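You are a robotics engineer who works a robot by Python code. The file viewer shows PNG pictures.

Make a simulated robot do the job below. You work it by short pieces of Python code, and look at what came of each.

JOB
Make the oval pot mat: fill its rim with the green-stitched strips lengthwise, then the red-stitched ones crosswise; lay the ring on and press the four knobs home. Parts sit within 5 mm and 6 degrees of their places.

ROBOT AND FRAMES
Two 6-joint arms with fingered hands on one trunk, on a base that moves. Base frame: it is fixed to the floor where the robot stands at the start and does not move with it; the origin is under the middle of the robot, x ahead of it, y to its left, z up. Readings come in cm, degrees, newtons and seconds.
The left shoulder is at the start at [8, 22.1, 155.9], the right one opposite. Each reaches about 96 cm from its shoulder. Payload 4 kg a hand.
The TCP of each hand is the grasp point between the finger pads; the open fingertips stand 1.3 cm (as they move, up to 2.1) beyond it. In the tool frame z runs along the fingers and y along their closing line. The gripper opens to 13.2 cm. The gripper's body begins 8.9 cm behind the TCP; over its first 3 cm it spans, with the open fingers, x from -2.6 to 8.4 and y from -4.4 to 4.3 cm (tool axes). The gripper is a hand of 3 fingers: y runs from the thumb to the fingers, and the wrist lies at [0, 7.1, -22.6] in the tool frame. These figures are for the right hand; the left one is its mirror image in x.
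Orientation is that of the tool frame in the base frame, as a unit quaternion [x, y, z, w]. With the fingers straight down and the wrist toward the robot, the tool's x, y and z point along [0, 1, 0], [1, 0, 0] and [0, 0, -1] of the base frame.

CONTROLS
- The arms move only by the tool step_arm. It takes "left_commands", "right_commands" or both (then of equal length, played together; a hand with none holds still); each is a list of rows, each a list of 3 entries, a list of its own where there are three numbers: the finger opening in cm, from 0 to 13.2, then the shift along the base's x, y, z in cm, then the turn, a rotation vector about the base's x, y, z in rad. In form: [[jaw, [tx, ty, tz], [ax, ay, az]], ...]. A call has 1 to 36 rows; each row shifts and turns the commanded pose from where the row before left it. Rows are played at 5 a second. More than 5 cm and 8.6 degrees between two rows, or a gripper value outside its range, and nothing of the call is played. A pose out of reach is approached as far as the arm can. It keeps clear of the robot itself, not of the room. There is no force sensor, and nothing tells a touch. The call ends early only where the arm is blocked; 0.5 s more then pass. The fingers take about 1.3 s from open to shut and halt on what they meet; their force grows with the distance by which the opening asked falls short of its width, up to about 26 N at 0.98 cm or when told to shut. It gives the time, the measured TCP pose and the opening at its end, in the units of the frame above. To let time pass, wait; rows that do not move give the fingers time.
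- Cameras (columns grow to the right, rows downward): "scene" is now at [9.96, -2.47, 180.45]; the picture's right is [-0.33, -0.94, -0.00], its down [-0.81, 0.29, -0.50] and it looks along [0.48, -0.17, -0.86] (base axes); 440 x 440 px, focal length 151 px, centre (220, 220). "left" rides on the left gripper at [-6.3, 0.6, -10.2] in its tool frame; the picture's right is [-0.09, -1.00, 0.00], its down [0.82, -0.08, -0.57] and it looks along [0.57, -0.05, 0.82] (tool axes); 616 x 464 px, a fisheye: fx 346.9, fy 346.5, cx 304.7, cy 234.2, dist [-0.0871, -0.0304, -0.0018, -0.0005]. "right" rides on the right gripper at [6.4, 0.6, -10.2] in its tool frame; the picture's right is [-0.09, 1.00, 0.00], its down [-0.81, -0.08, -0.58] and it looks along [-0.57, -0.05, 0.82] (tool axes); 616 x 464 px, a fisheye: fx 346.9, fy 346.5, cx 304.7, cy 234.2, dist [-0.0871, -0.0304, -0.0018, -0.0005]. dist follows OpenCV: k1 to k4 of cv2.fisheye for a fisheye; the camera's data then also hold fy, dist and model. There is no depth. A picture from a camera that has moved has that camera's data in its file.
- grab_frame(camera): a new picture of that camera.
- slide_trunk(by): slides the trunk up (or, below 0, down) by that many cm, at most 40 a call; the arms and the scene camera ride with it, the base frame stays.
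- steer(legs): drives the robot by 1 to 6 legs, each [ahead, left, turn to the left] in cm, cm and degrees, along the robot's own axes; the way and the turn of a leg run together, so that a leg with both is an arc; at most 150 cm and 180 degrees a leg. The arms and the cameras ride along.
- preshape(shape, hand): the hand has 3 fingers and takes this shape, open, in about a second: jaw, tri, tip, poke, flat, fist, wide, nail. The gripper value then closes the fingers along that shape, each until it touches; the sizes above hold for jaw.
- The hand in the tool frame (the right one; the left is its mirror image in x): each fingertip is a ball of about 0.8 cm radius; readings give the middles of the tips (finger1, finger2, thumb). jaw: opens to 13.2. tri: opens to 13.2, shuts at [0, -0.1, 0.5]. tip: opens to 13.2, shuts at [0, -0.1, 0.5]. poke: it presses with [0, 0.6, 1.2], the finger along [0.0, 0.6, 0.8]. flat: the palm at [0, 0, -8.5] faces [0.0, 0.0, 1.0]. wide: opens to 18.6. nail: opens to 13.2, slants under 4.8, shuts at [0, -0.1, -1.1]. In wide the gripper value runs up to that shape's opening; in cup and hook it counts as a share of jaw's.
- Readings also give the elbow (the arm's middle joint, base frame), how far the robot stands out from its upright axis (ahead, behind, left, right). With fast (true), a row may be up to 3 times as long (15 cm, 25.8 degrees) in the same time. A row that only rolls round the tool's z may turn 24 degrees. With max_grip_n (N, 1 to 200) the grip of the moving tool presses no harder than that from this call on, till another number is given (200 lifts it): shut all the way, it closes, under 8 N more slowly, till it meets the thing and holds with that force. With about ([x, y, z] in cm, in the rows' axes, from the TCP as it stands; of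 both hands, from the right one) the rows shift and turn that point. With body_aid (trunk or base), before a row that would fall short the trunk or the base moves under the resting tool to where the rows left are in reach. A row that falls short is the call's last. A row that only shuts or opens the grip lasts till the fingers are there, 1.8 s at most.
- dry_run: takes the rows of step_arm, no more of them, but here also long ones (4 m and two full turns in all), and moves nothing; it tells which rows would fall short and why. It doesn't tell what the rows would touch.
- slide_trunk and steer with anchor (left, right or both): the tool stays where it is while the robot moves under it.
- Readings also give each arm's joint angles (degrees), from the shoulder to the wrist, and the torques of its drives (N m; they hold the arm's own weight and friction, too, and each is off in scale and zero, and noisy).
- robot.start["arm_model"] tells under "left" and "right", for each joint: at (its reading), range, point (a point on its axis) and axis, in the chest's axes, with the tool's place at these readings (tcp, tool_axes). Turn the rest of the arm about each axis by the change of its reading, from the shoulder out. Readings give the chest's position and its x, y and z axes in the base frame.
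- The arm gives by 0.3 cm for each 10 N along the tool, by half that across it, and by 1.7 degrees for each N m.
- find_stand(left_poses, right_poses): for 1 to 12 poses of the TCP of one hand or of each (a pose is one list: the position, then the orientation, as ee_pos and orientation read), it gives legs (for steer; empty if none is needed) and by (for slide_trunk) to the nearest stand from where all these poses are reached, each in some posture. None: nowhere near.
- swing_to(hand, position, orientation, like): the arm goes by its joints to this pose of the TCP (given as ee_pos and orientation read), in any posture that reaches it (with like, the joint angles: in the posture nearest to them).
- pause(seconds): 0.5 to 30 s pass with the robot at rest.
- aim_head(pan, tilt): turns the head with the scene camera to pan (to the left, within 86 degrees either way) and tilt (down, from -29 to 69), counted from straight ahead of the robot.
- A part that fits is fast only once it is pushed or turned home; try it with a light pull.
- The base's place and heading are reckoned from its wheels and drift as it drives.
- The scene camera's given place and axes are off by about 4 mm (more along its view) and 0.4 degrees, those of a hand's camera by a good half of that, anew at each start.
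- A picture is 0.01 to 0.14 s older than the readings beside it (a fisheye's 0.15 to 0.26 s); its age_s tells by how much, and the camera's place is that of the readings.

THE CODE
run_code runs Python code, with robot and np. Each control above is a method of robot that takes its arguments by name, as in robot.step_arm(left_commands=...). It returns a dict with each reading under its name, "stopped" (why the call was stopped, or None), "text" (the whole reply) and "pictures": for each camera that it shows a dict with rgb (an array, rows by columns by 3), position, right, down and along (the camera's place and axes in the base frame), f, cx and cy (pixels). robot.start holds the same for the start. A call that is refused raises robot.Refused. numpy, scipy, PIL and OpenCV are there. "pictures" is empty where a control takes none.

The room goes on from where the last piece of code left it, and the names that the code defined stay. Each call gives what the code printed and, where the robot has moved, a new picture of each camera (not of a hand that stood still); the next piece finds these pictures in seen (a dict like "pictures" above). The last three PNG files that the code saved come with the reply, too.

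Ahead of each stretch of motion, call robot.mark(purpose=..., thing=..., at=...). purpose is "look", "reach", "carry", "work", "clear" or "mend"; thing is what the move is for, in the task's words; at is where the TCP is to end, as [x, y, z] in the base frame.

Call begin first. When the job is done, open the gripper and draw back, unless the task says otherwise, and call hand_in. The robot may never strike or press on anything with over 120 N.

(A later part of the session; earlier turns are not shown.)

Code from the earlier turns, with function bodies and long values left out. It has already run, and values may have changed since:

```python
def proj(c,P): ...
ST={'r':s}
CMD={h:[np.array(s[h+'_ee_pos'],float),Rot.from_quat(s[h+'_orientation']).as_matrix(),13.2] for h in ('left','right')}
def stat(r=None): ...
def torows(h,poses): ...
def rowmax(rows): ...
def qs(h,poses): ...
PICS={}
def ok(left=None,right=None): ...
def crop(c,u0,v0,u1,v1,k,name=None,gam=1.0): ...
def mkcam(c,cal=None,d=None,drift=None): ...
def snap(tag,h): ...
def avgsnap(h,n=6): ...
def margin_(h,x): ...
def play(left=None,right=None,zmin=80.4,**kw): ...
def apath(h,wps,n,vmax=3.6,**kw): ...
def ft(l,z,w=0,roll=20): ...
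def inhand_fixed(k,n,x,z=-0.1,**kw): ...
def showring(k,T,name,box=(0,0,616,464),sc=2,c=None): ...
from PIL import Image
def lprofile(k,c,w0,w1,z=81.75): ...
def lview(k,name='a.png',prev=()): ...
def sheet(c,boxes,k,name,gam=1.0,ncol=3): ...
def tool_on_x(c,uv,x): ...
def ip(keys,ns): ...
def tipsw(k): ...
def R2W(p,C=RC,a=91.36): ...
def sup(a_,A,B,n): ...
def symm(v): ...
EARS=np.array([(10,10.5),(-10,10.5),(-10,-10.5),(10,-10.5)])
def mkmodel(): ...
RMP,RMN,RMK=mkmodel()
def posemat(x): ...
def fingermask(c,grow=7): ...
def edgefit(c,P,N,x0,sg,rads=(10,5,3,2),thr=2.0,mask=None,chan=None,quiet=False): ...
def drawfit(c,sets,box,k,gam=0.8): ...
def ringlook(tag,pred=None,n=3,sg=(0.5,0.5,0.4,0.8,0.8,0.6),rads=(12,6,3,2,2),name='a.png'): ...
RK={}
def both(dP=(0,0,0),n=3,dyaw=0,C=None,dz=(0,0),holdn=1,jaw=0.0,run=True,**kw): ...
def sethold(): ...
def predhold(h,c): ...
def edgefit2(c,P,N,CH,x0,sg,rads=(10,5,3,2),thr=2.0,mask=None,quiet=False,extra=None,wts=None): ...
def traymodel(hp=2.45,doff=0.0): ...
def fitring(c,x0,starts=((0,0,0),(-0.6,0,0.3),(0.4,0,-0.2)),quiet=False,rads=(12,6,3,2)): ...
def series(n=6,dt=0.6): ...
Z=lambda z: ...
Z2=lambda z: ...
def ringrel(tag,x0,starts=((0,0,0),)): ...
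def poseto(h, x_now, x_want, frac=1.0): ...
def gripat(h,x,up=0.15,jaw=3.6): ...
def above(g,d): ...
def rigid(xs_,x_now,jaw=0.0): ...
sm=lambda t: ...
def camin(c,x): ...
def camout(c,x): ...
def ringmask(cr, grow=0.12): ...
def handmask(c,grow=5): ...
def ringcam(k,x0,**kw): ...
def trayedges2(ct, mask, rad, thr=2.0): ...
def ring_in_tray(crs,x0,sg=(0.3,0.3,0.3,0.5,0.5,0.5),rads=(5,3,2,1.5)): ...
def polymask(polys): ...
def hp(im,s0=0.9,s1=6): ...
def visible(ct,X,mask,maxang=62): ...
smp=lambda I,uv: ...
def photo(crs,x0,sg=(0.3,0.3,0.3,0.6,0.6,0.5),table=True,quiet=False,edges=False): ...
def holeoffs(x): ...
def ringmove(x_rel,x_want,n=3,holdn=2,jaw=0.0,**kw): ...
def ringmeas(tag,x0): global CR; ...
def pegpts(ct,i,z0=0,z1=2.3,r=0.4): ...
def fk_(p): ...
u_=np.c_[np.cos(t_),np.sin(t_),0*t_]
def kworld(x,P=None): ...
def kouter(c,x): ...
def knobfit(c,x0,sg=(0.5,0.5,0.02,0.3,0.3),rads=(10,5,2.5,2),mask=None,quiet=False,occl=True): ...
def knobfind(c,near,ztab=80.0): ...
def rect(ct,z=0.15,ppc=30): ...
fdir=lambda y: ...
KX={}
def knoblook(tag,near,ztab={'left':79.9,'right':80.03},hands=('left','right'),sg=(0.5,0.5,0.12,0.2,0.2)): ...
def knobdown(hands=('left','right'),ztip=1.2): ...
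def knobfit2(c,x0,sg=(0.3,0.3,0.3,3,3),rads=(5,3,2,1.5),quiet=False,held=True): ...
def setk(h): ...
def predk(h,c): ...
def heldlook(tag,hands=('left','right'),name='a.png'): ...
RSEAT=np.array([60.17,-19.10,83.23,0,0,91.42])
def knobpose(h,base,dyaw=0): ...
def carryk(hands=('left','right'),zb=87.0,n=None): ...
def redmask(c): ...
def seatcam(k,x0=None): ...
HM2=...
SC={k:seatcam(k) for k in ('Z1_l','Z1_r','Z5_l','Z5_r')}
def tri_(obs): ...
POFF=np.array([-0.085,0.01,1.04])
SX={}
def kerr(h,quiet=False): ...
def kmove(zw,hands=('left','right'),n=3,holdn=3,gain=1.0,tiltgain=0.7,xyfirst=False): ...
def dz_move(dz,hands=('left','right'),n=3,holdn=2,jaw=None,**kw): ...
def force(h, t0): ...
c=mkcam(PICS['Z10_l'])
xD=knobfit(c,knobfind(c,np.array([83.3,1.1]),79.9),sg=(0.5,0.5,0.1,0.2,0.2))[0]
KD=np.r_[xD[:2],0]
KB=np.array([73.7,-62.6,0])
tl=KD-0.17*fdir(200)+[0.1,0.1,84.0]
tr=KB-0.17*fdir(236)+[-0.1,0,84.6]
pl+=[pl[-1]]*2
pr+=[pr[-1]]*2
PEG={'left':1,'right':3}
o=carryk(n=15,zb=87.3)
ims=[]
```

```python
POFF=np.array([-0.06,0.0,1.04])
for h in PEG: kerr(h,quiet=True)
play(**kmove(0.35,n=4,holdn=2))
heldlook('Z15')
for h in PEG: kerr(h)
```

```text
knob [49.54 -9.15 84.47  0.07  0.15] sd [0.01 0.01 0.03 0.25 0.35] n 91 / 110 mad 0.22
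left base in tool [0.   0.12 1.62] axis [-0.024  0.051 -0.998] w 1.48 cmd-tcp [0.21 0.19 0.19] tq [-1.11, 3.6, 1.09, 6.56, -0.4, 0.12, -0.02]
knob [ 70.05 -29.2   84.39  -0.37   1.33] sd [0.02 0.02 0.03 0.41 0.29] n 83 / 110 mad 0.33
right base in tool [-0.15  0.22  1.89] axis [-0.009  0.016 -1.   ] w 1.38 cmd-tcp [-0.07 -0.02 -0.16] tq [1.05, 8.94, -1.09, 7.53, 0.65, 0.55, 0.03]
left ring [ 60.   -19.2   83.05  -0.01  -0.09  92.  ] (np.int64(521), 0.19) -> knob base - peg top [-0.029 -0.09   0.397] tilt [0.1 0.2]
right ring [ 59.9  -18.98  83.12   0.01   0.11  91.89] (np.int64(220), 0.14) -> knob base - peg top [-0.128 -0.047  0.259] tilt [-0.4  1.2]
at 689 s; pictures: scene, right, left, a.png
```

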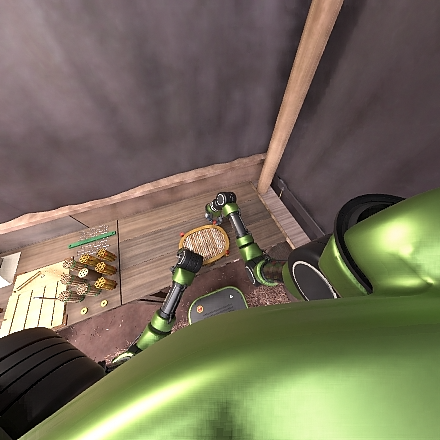

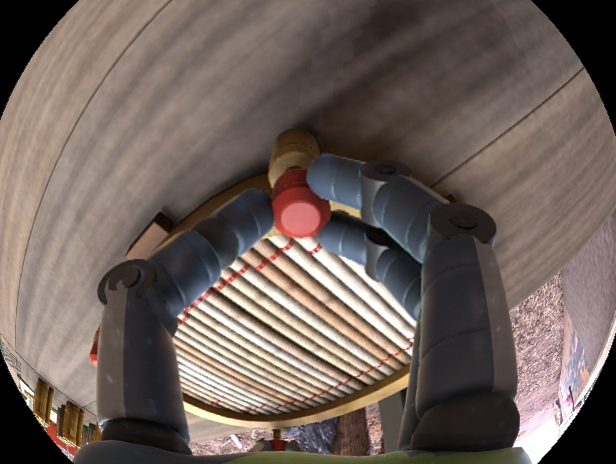

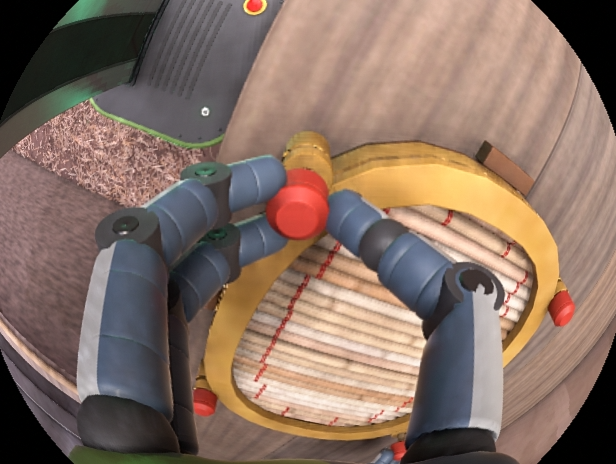

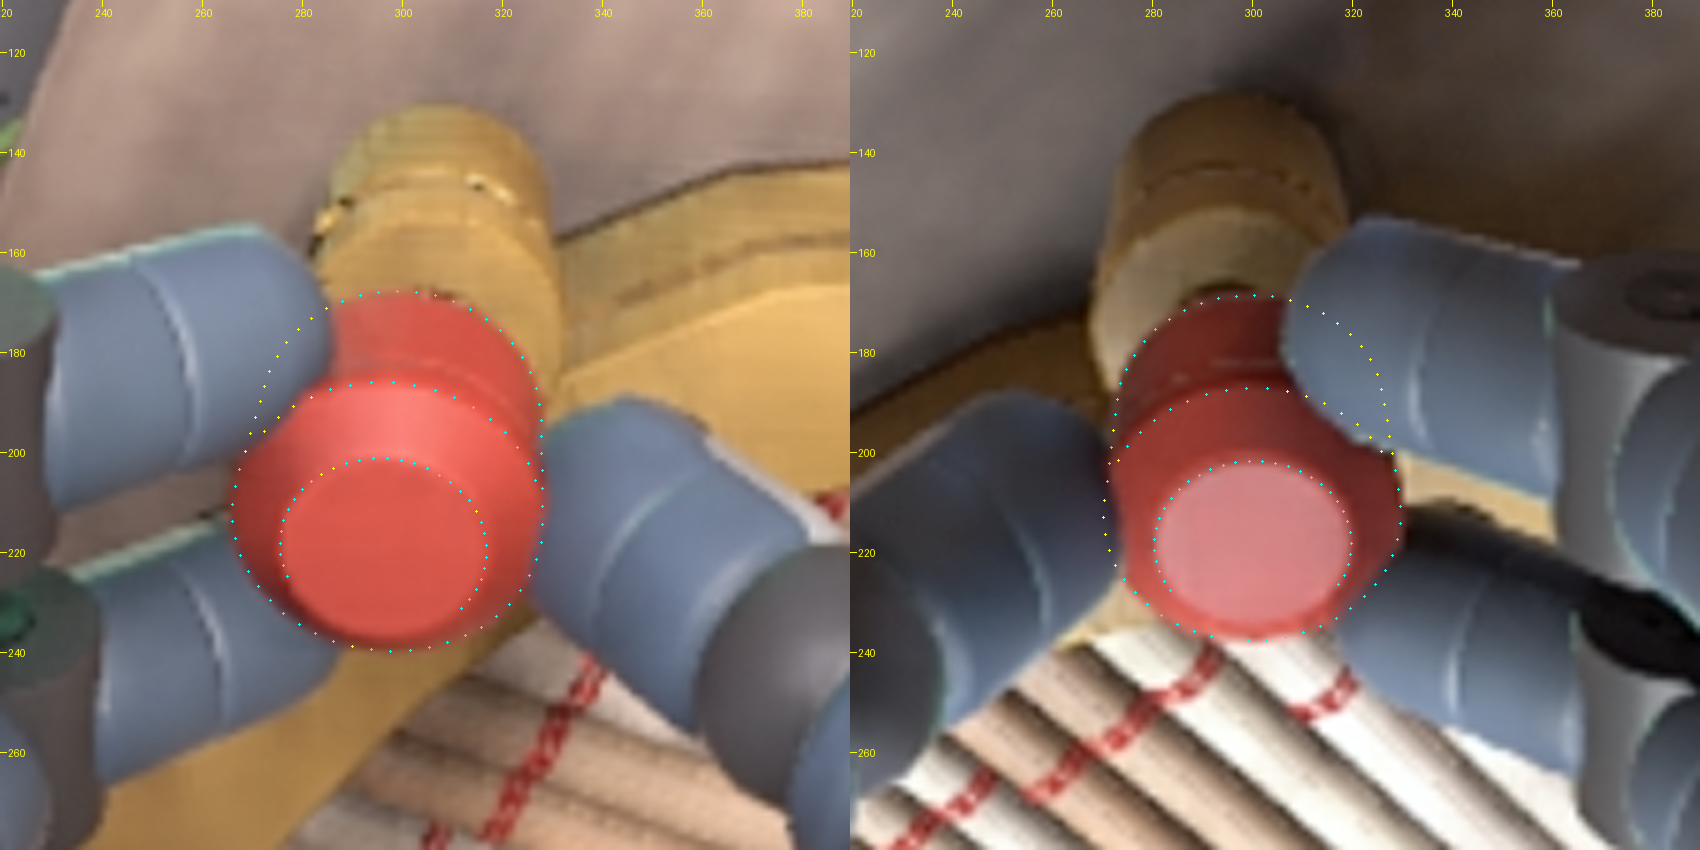

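```python
T0={h:np.array(ST['r'][h+'_joint torques']) for h in PEG}
robot.mark(purpose='work', thing='knobs', at=[70.2,-29.2,85.0])
play(**kmove(-0.4,n=5,holdn=2,xyfirst=True,gain=0.85))
print([force(h,T0[h]) for h in T0])
heldlook('Z16')
for h in PEG: kerr(h)
```

```text
[(np.float64(-1.4), np.float64(0.8)), (np.float64(-0.3), np.float64(-0.2))]
knob [49.66 -9.03 83.84  0.11 -0.04] sd [0.01 0.01 0.03 0.25 0.35] n 91 / 110 mad 0.26
left base in tool [0.   0.11 1.61] axis [-0.024  0.055 -0.998] w 1.48 cmd-tcp [0.12 0.15 0.03] tq [-1.43, 4.01, 0.35, 6.28, -0.37, 0.12, -0.02]
knob [ 70.35 -29.2   83.88   0.04   0.68] sd [0.02 0.02 0.03 0.38 0.27] n 83 / 112 mad 0.26
right base in tool [-0.14  0.24  1.87] axis [-0.005  0.01  -1.   ] w 1.39 cmd-tcp [-0.25  0.02 -0.28] tq [1.08, 9.06, -1.06, 7.6, 0.75, 0.59, 0.04]
left ring [ 60.   -19.1   83.24   0.05   0.04  91.91] (np.int64(477), 0.18) -> knob base - peg top [ 0.068 -0.084 -0.455] tilt [ 0.1 -0.1]
right ring [ 60.   -18.8   83.11  -0.03   0.82  91.33] (np.int64(224), 0.11) -> knob base - peg top [ 0.153 -0.14  -0.133] tilt [ 0.1 -0.1]
at 690 s; pictures: scene, right, left, a.png
```

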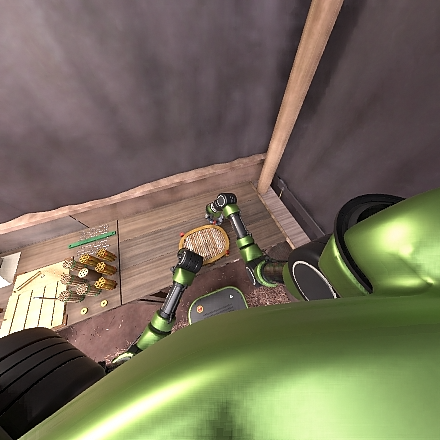

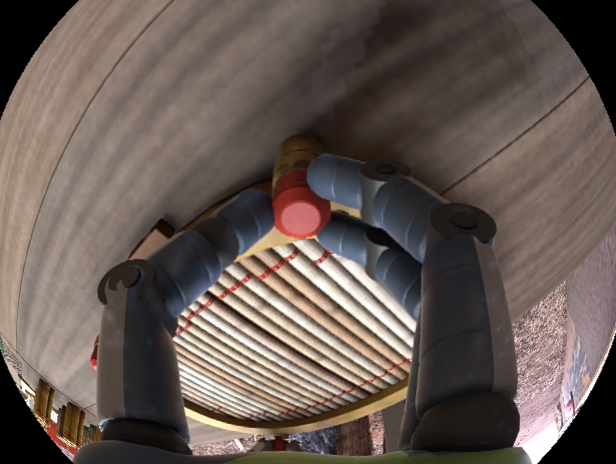

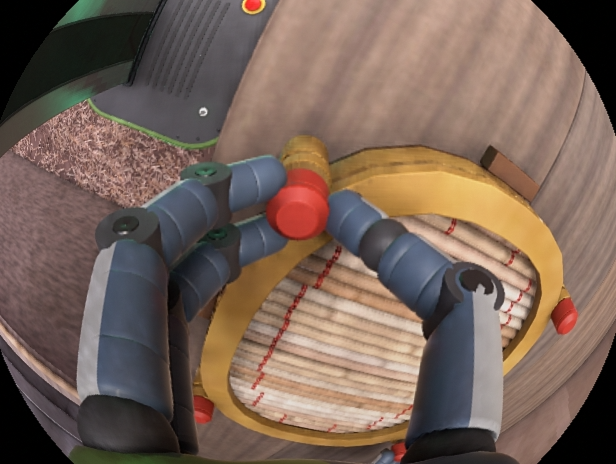

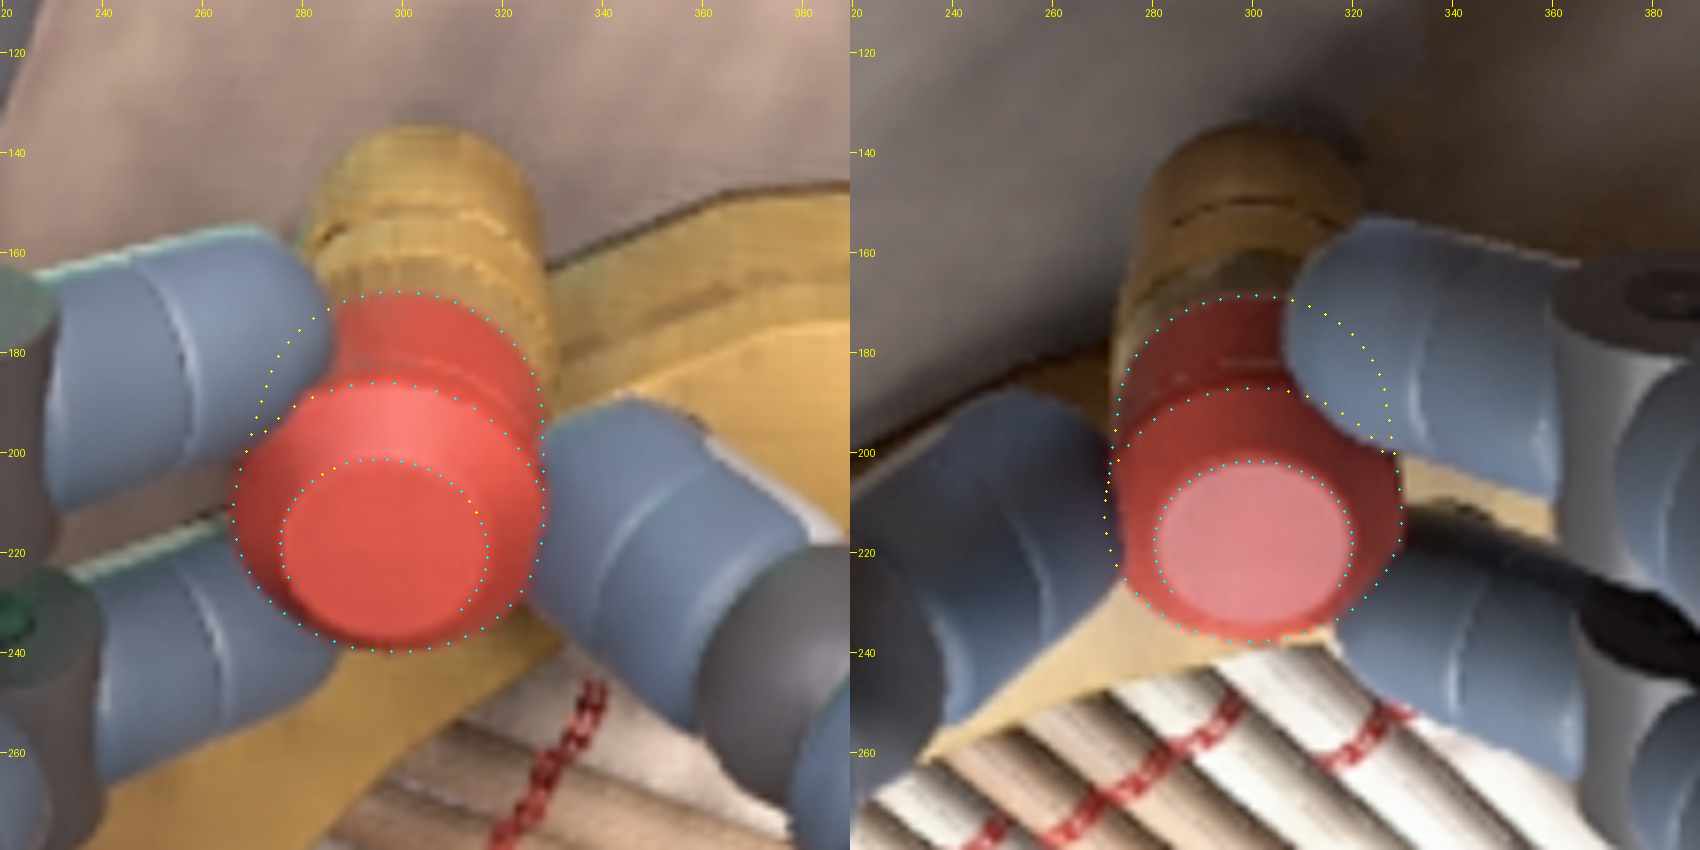

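```python
def seatcam(k,x0=None):
    c=mkcam(PICS[k]); m=handmask(c,3)|redmask(c)|HM2[k[-1]]
    x0=np.array(RSEAT if x0 is None else x0,float); x0[3:5]=0; x0[5]=91.9
    x,inf=edgefit(c,RMP[RMK<6],RMN[RMK<6],x0,(0.4,0.4,0.3,0.08,0.08,0.08),rads=(6,3,2,1.5),mask=m,quiet=True)
    cr=camin(c,x); cr['x']=x; cr['n']=(int(inf['ok'].sum()),round(float(np.median(np.abs(inf['r']))),2)); cr['pts']=RMP[RMK<6][inf['ok']]; return cr
SX['right']=np.array([59.95,-19.05,83.15,0,0,91.9])
kerr('right'); cr=seatcam(RK['right'],SX['right'])
Image.fromarray(drawfit(cr,[(RMP[RMK<6],'red'),(cr['pts'],'cyan')],(100,110,480,450),3)).save('a.png')
```

```text
right ring [ 60.03 -19.07  83.25   0.04   0.09  91.93] (218, 0.13) -> knob base - peg top [ 0.025  0.03  -0.39 ] tilt [0.  0.6]
at 690 s; pictures: a.png
```

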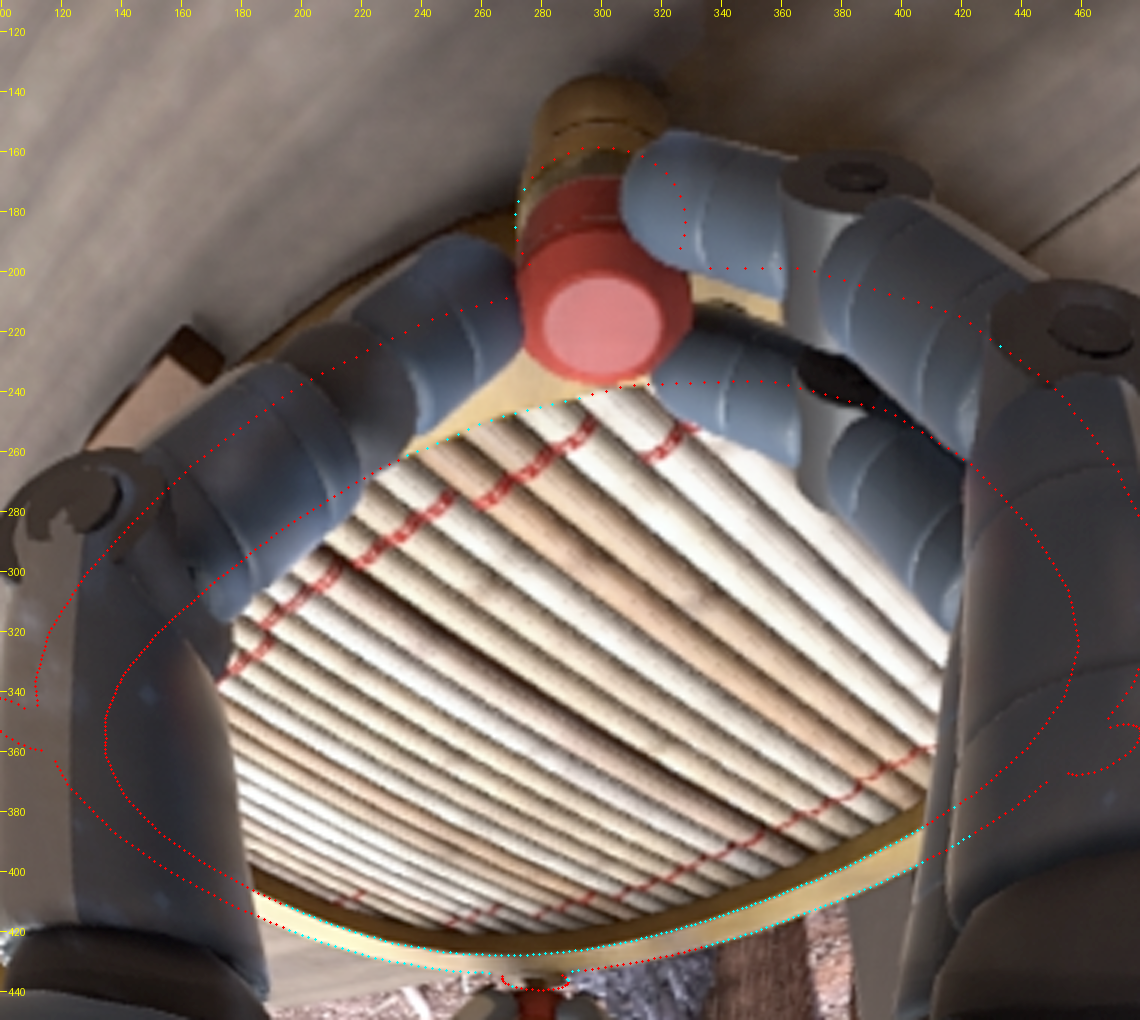

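```python
kerr('left')
play(**kmove(-1.3,n=5,holdn=0,gain=0.5,tiltgain=0.3),max_grip_n=14)
dz_move(-0.5,max_grip_n=22)
print([force(h,T0[h]) for h in T0])
heldlook('Z17')
for h in PEG: kerr(h)
```

```text
left ring [ 60.   -19.1   83.24   0.04   0.03  91.9 ] (477, 0.17) -> knob base - peg top [ 0.067 -0.084 -0.452] tilt [ 0.1 -0.1]
[(np.float64(18.2), np.float64(15.4)), (np.float64(5.1), np.float64(7.8))]
knob [49.72 -9.04 83.2   0.32  0.24] sd [0.01 0.02 0.03 0.27 0.38] n 81 / 110 mad 0.19
left base in tool [-0.01  0.23  1.46] axis [-0.009  0.04  -0.999] w 1.44 cmd-tcp [-0.05  0.17 -0.52] tq [-1.45, -1.87, 0.77, 0.84, 0.75, -0.62, -0.08]
knob [ 70.18 -29.22  83.17  -0.87  -0.38] sd [0.02 0.02 0.03 0.42 0.27] n 86 / 110 mad 0.30
right base in tool [-0.18  0.29  1.45] axis [-0.027  0.006 -1.   ] w 1.54 cmd-tcp [-0.15 -0.   -0.56] tq [1.36, 6.56, -1.05, 4.55, -0.08, 0.15, 0.03]
left ring [ 60.09 -19.14  83.22  -0.04  -0.18  92.03] (416, 0.15) -> knob base - peg top [ 0.057 -0.041 -1.028] tilt [0.3 0.4]
right ring [ 59.91 -19.03  83.2   -0.04   0.04  91.9 ] (203, 0.13) -> knob base - peg top [-0.01  -0.018 -1.073] tilt [-0.8 -0.4]
at 693 s; pictures: scene, right, left, a.png
```

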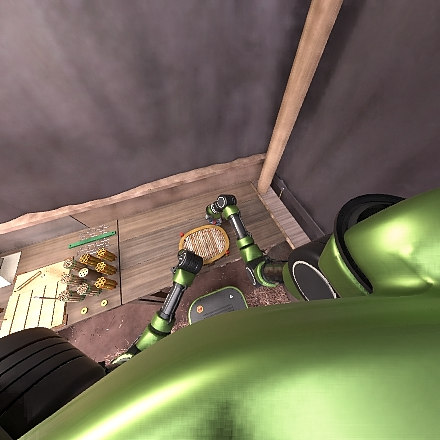

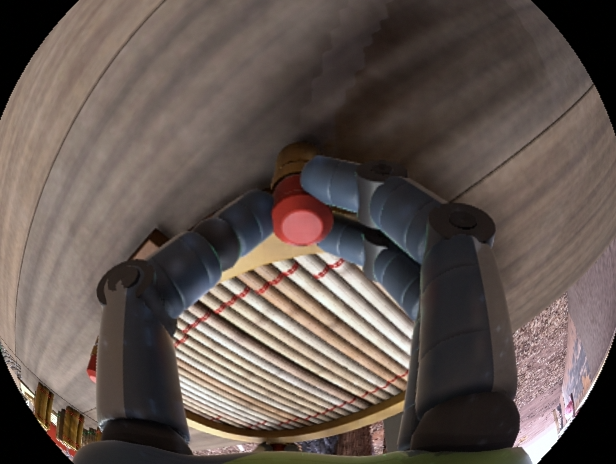

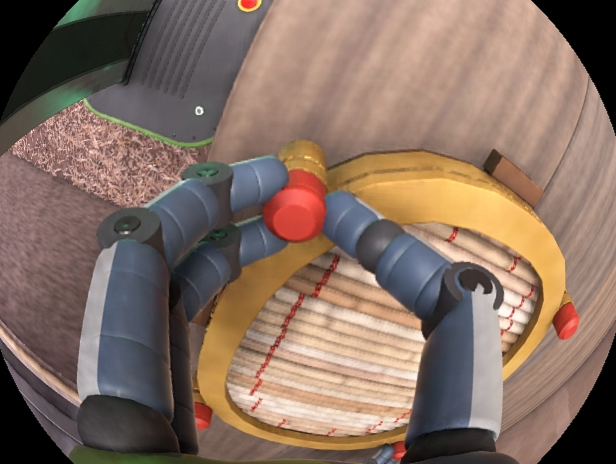

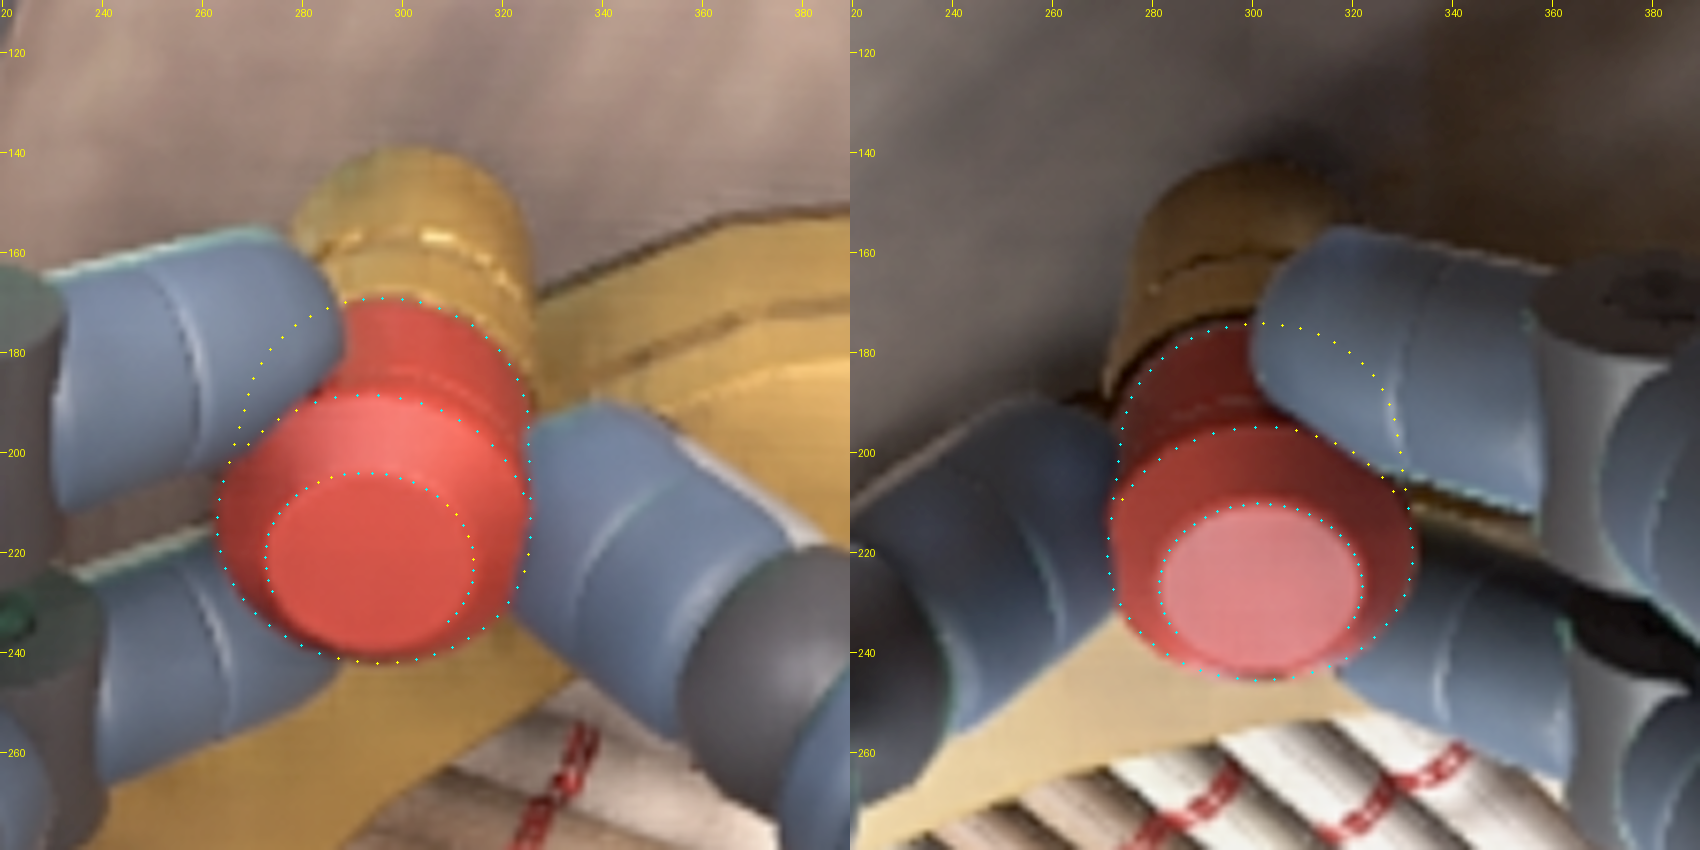

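```python
dz_move({'left':1.15,'right':1.05},n=4,max_grip_n=9)
print([force(h,T0[h]) for h in T0])
heldlook('Z18')
def seatcam_free(k,x0,sg):
    c=mkcam(PICS[k]); m=handmask(c,3)|redmask(c)|HM2[k[-1]]
    x,inf=edgefit(c,RMP[RMK<6],RMN[RMK<6],x0,sg,rads=(10,6,3,2,1.5),mask=m); return x
xl=seatcam_free(RK['left'],SX['left']+[0,0,0.3,0,0,0],(0.4,0.4,0.4,1,1,0.5))
xr=seatcam_free(RK['right'],np.r_[SX['right'][:2],xl[2:]],(0.4,0.4,0.3,0.15,0.15,0.15))
for h,x in (('left',xl),('right',xr)):
    Q=posemat(x); print(h,(Q.T@(KX[h][:3]-x[:3])-np.r_[EARS[PEG[h]],0]-POFF).round(3))
Image.fromarray(np.vstack([np.hstack([np.array(crop(PICS[t+'_'+h],250,120,350,220,8,gam=0.7)) for h in 'lr']) for t in ('Z17','Z18')])).save('b.png')
```

```text
[(np.float64(-2.8), np.float64(-1.4)), (np.float64(-2.8), np.float64(-3.3))]
knob [49.75 -9.04 83.33 -0.33  0.1 ] sd [0.01 0.02 0.03 0.26 0.36] n 85 / 108 mad 0.22
left base in tool [0.   0.09 1.62] axis [-0.027  0.045 -0.999] w 1.31 cmd-tcp [0.02 0.22 0.34] tq [-1.44, 4.44, 0.47, 7.08, -0.41, 0.0, -0.04]
knob [ 70.2  -29.28  83.64  -0.96  -0.19] sd [0.02 0.02 0.03 0.37 0.25] n 88 / 110 mad 0.23
right base in tool [-0.16  0.28  1.55] axis [-0.027  0.004 -1.   ] w 1.42 cmd-tcp [-0.16  0.06 -0.09] tq [1.38, 10.24, -1.1, 8.79, 0.72, 0.64, 0.02]
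fit [ 60.08 -19.2   83.44  -0.64  -0.04  91.67] sd [0.   0.01 0.01 0.04 0.05 0.05] n 399 mad 0.17
fit [ 59.96 -19.06  83.5   -0.7    0.17  91.62] sd [0.04 0.06 0.05 0.07 0.17 0.12] n 213 mad 0.12
left [ 0.034 -0.048 -1.032]
right [ 0.013 -0.005 -0.989]
at 694 s; pictures: scene, right, left, a.png, b.png
```

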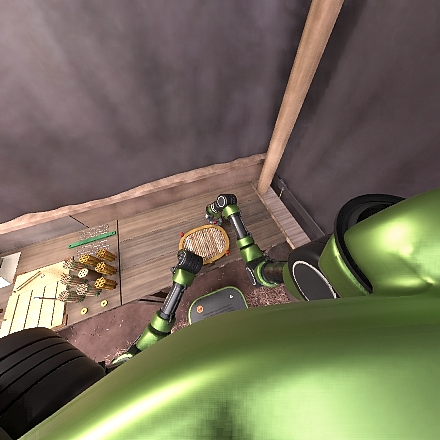

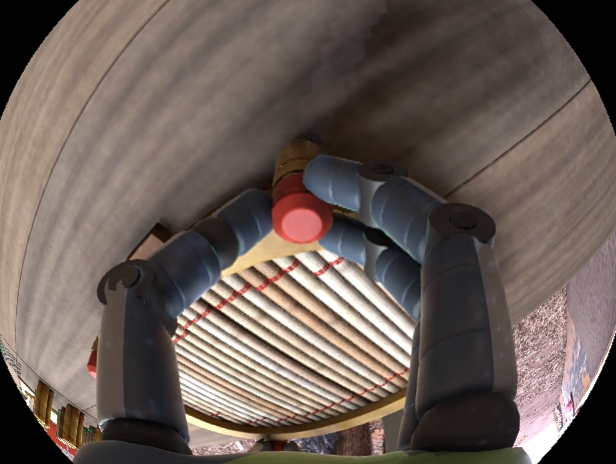

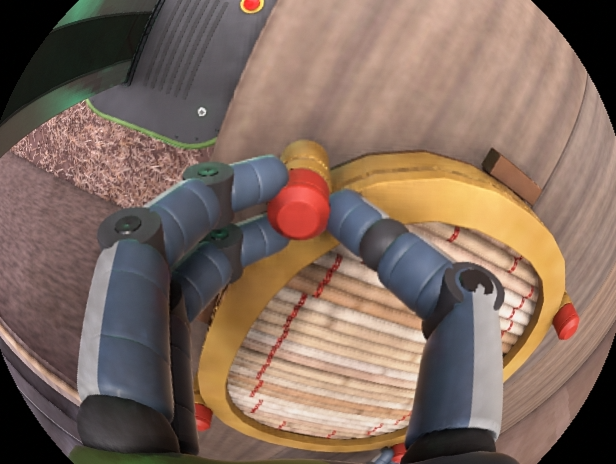

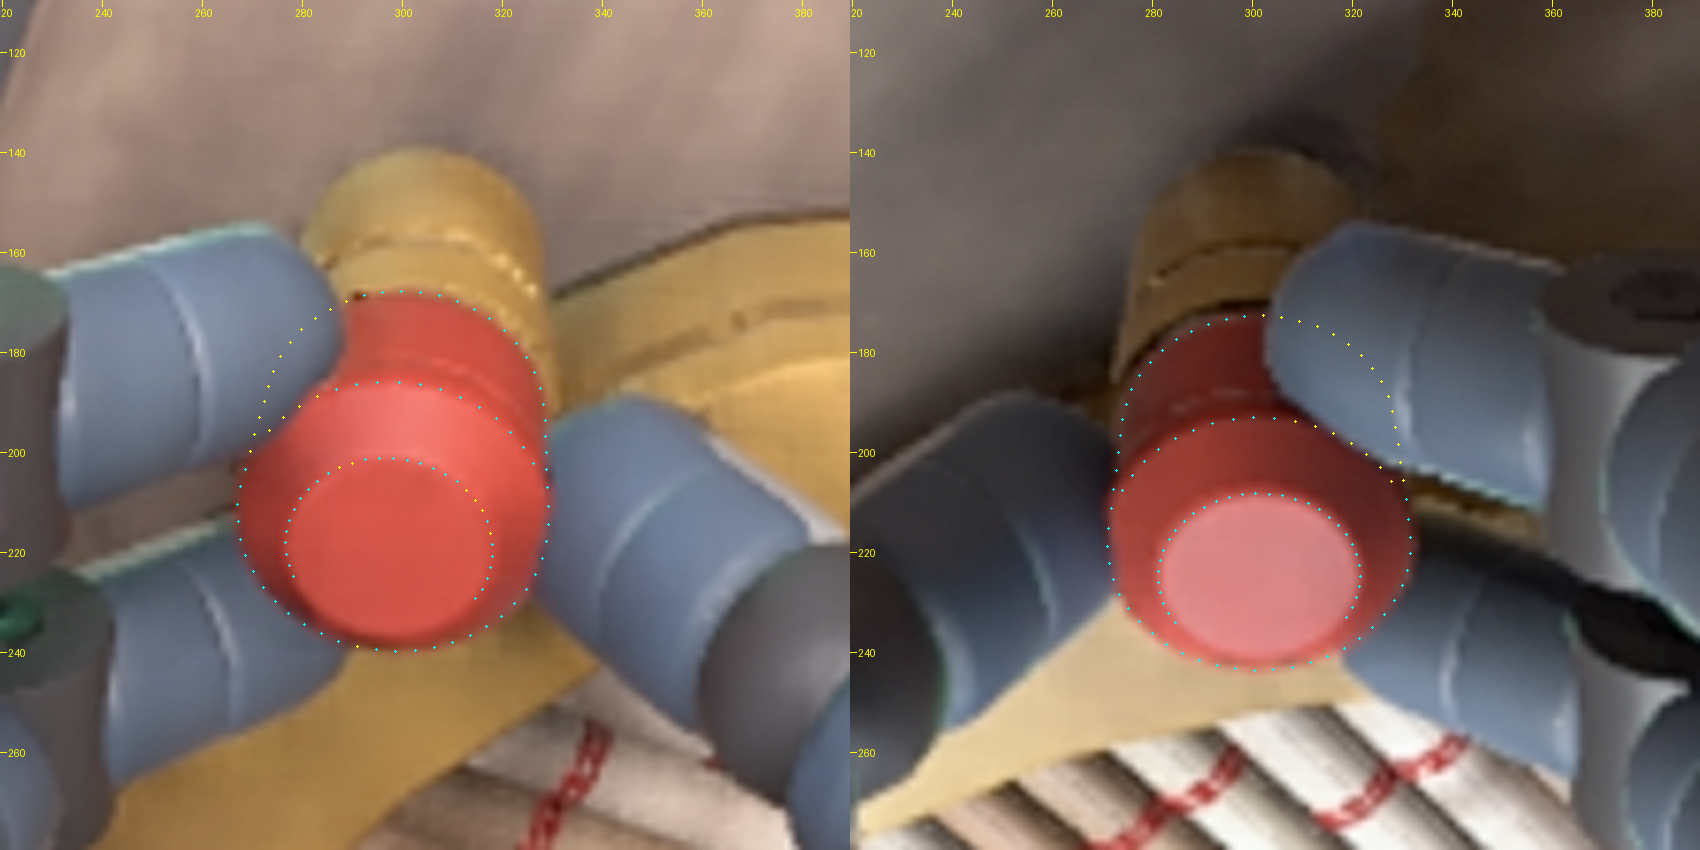

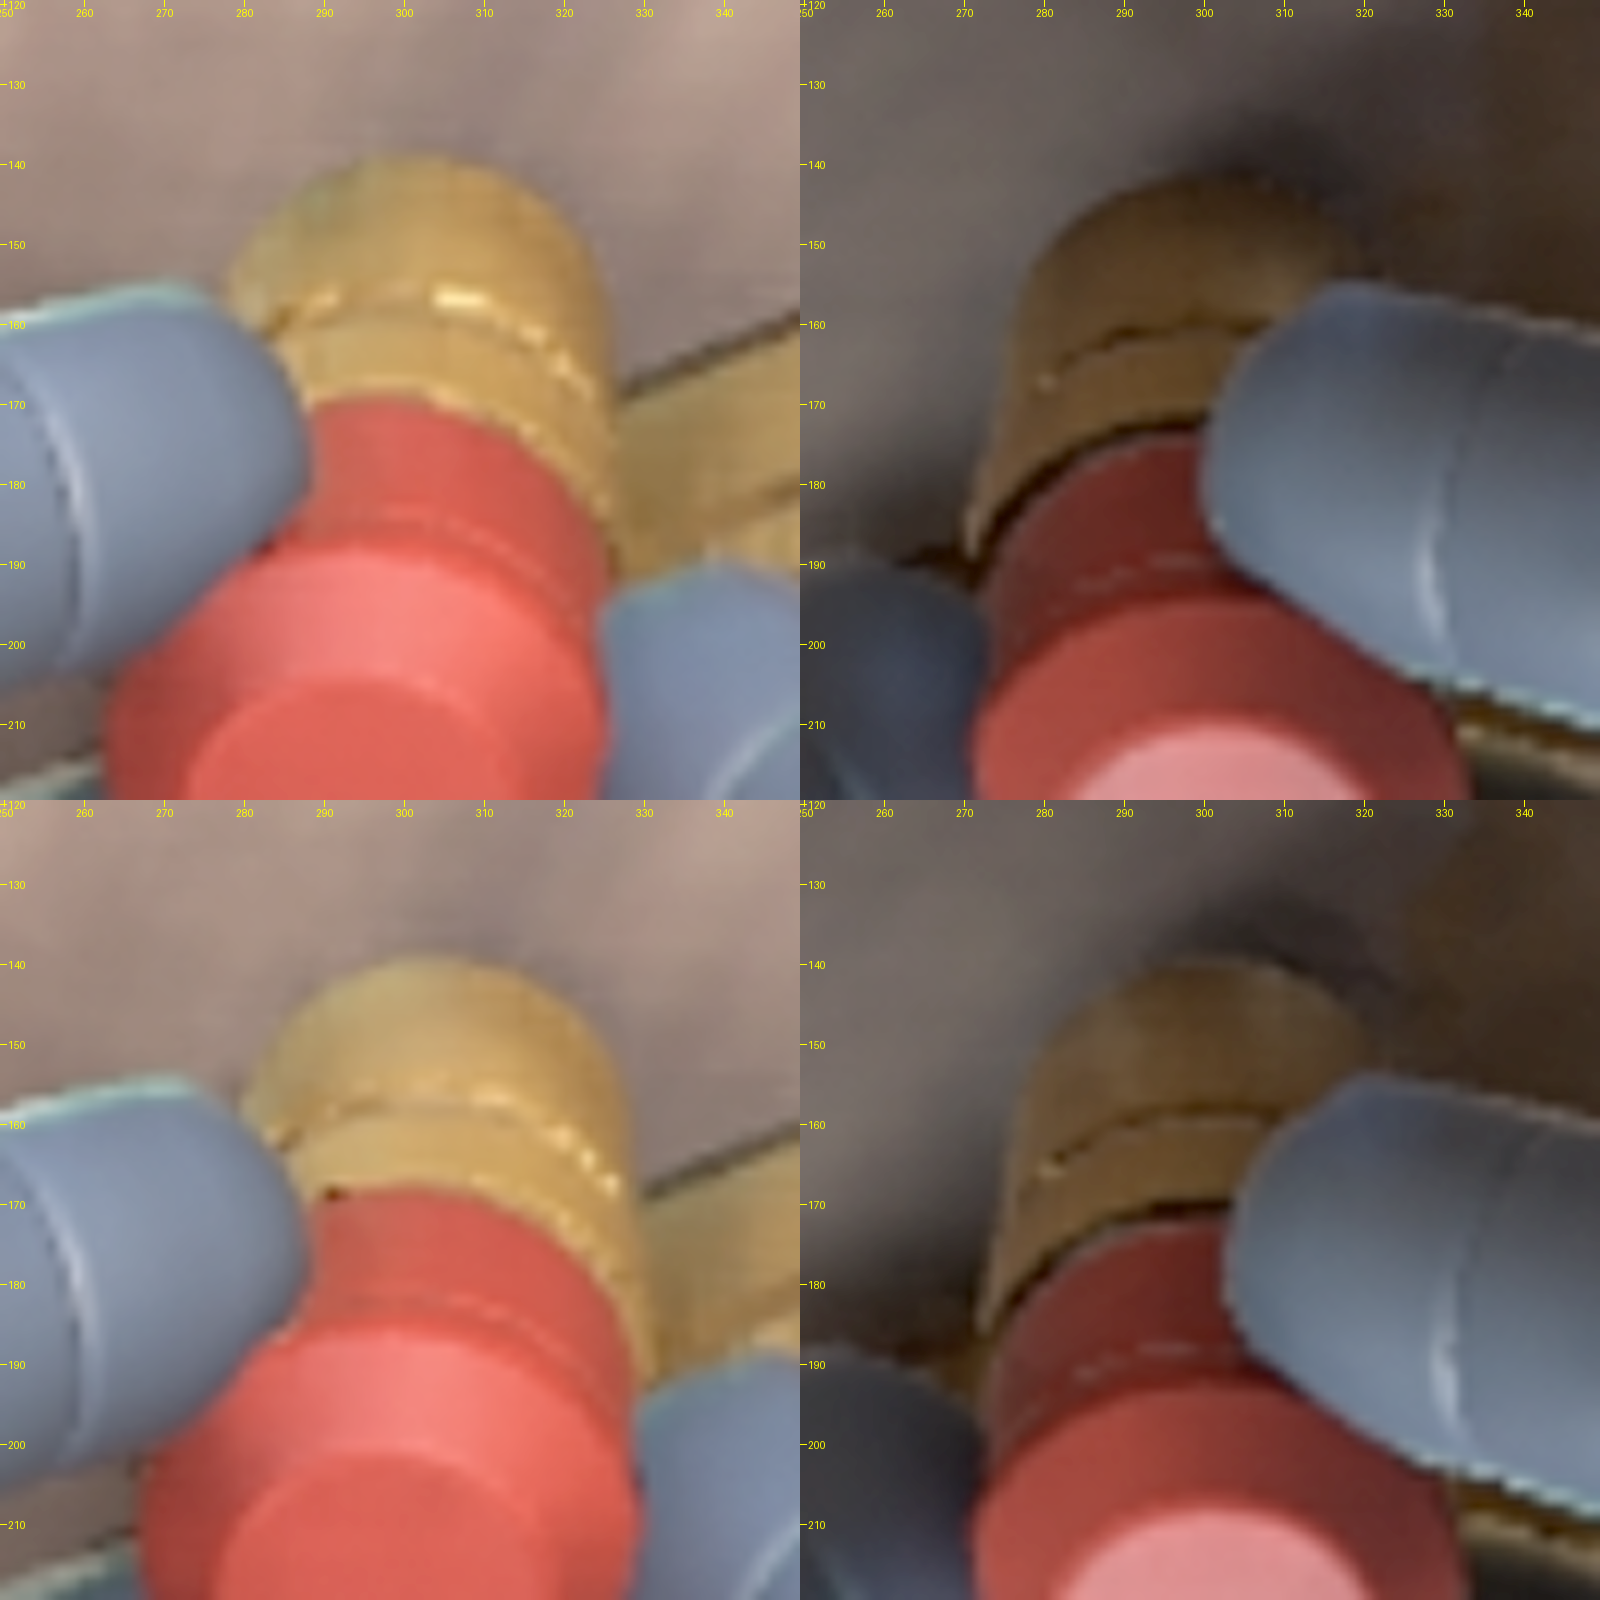

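```python
dz_move(0.35,hands=('left',),n=2)
print([force(h,T0[h]) for h in T0])
heldlook('Z19',hands=('left',))
xl=seatcam_free(RK['left'],xl+[0,0,0.15,0.6,0,0],(0.4,0.4,0.4,1,1,0.5))
Q=posemat(xl); print((Q.T@(KX['left'][:3]-xl[:3])-np.r_[EARS[1],0]-POFF).round(3), 'ear heights',(np.c_[EARS,np.zeros(4)]@Q.T+xl[:3])[:,2].round(2))
```

```text
[(np.float64(-2.2), np.float64(-0.6)), (np.float64(-3.6), np.float64(-2.9))]
knob [49.72 -8.95 83.8   0.38  0.38] sd [0.01 0.02 0.03 0.25 0.36] n 86 / 108 mad 0.24
left base in tool [0.02 0.07 1.65] axis [-0.012  0.047 -0.999] w 1.3 cmd-tcp [0.07 0.11 0.19] tq [-1.04, 4.25, 0.37, 6.8, -0.44, -0.19, -0.12]
fit [ 60.06 -19.07  83.75   0.14   0.23  91.71] sd [0.   0.   0.01 0.03 0.04 0.05] n 439 mad 0.19
[ 0.028 -0.071 -1.056] ear heights [83.73 83.81 83.76 83.68]
at 695 s; pictures: scene, left, a.png
```

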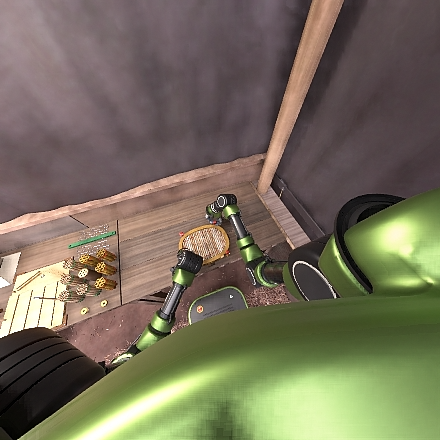

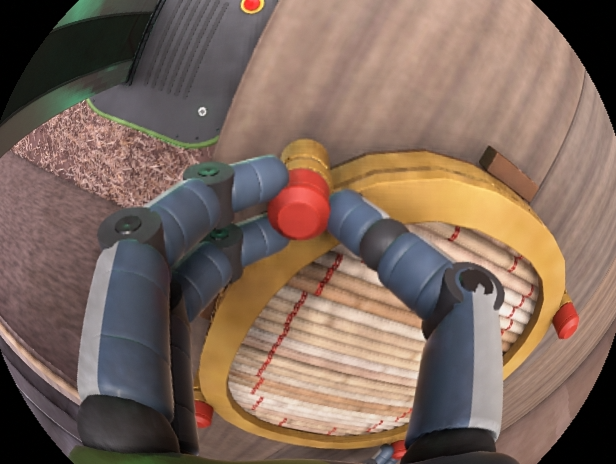

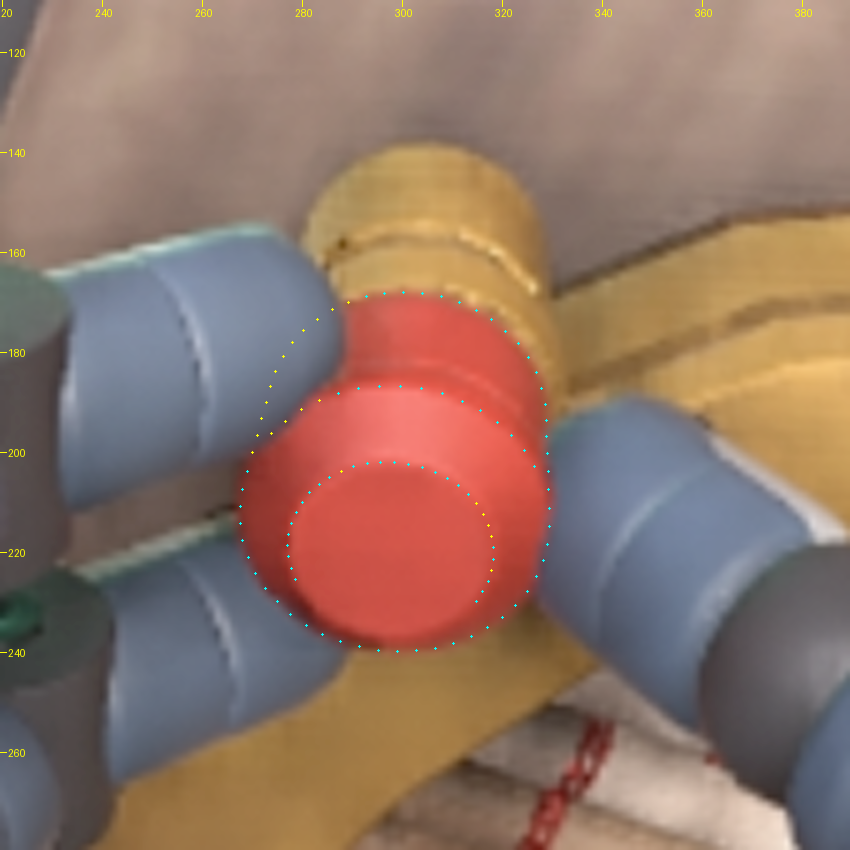

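```python
robot.mark(purpose='clear', thing='knobs', at=[62,-44,96])
o={}
for h,dn in (('left',0.78),('right',0.6)):
    P,R,_=CMD[h]; o[h]=[(P+[0,0,-dn*f+d],R,j) for f,d,j in ((0.35,0,0),(0.8,0,0),(1,0,0),(1,0.01,0),(1,0.02,2.2),(1,0.1,3.3),(1,0.6,3.8),(1,1.7,4.2))]
play(**o)
pl=apath('left',[(CMD['left'][0]+[0,1.0,4],200,6),(np.array([52,3,97.]),200,10)],8,vmax=4.0); pl+=[pl[-1]]*2
pr=apath('right',[(CMD['right'][0]+[0,-1.0,4],236,6),(np.array([66,-41,97.]),236,10)],8,vmax=4.0); pr+=[pr[-1]]*2
if ok(left=pl,right=pr):
    play(left=pl,right=pr,max_grip_n=200); stat()
    for h in ('left','right'):
        k=snap('END',h); PICS[k]['rgb']=avgsnap(h,8)
    Image.fromarray(PICS['END_l']['rgb']).resize((1232,928),Image.LANCZOS).save('a.png')
    Image.fromarray(PICS['END_r']['rgb']).resize((1232,928),Image.LANCZOS).save('b.png')
```

```text
left [52.    2.94 96.83] yaw -159.5 tilt [-0.2  0.1] w 10.01 q [-18.1, -19.7, 0.0, 142.0, -23.7, -89.3, -148.1]
right [ 66.13 -40.98  97.37] yaw -123.9 tilt [ 0.2 -0.1] w 9.93 q [14.7, 6.9, 0.0, 116.5, 38.9, -104.1, 125.3]
t 700.4 chest [16.53, -14.68, 141.14] base [16.42, -14.95, -0.5] stopped None
at 700 s; pictures: scene, right, left, a.png, b.png
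```

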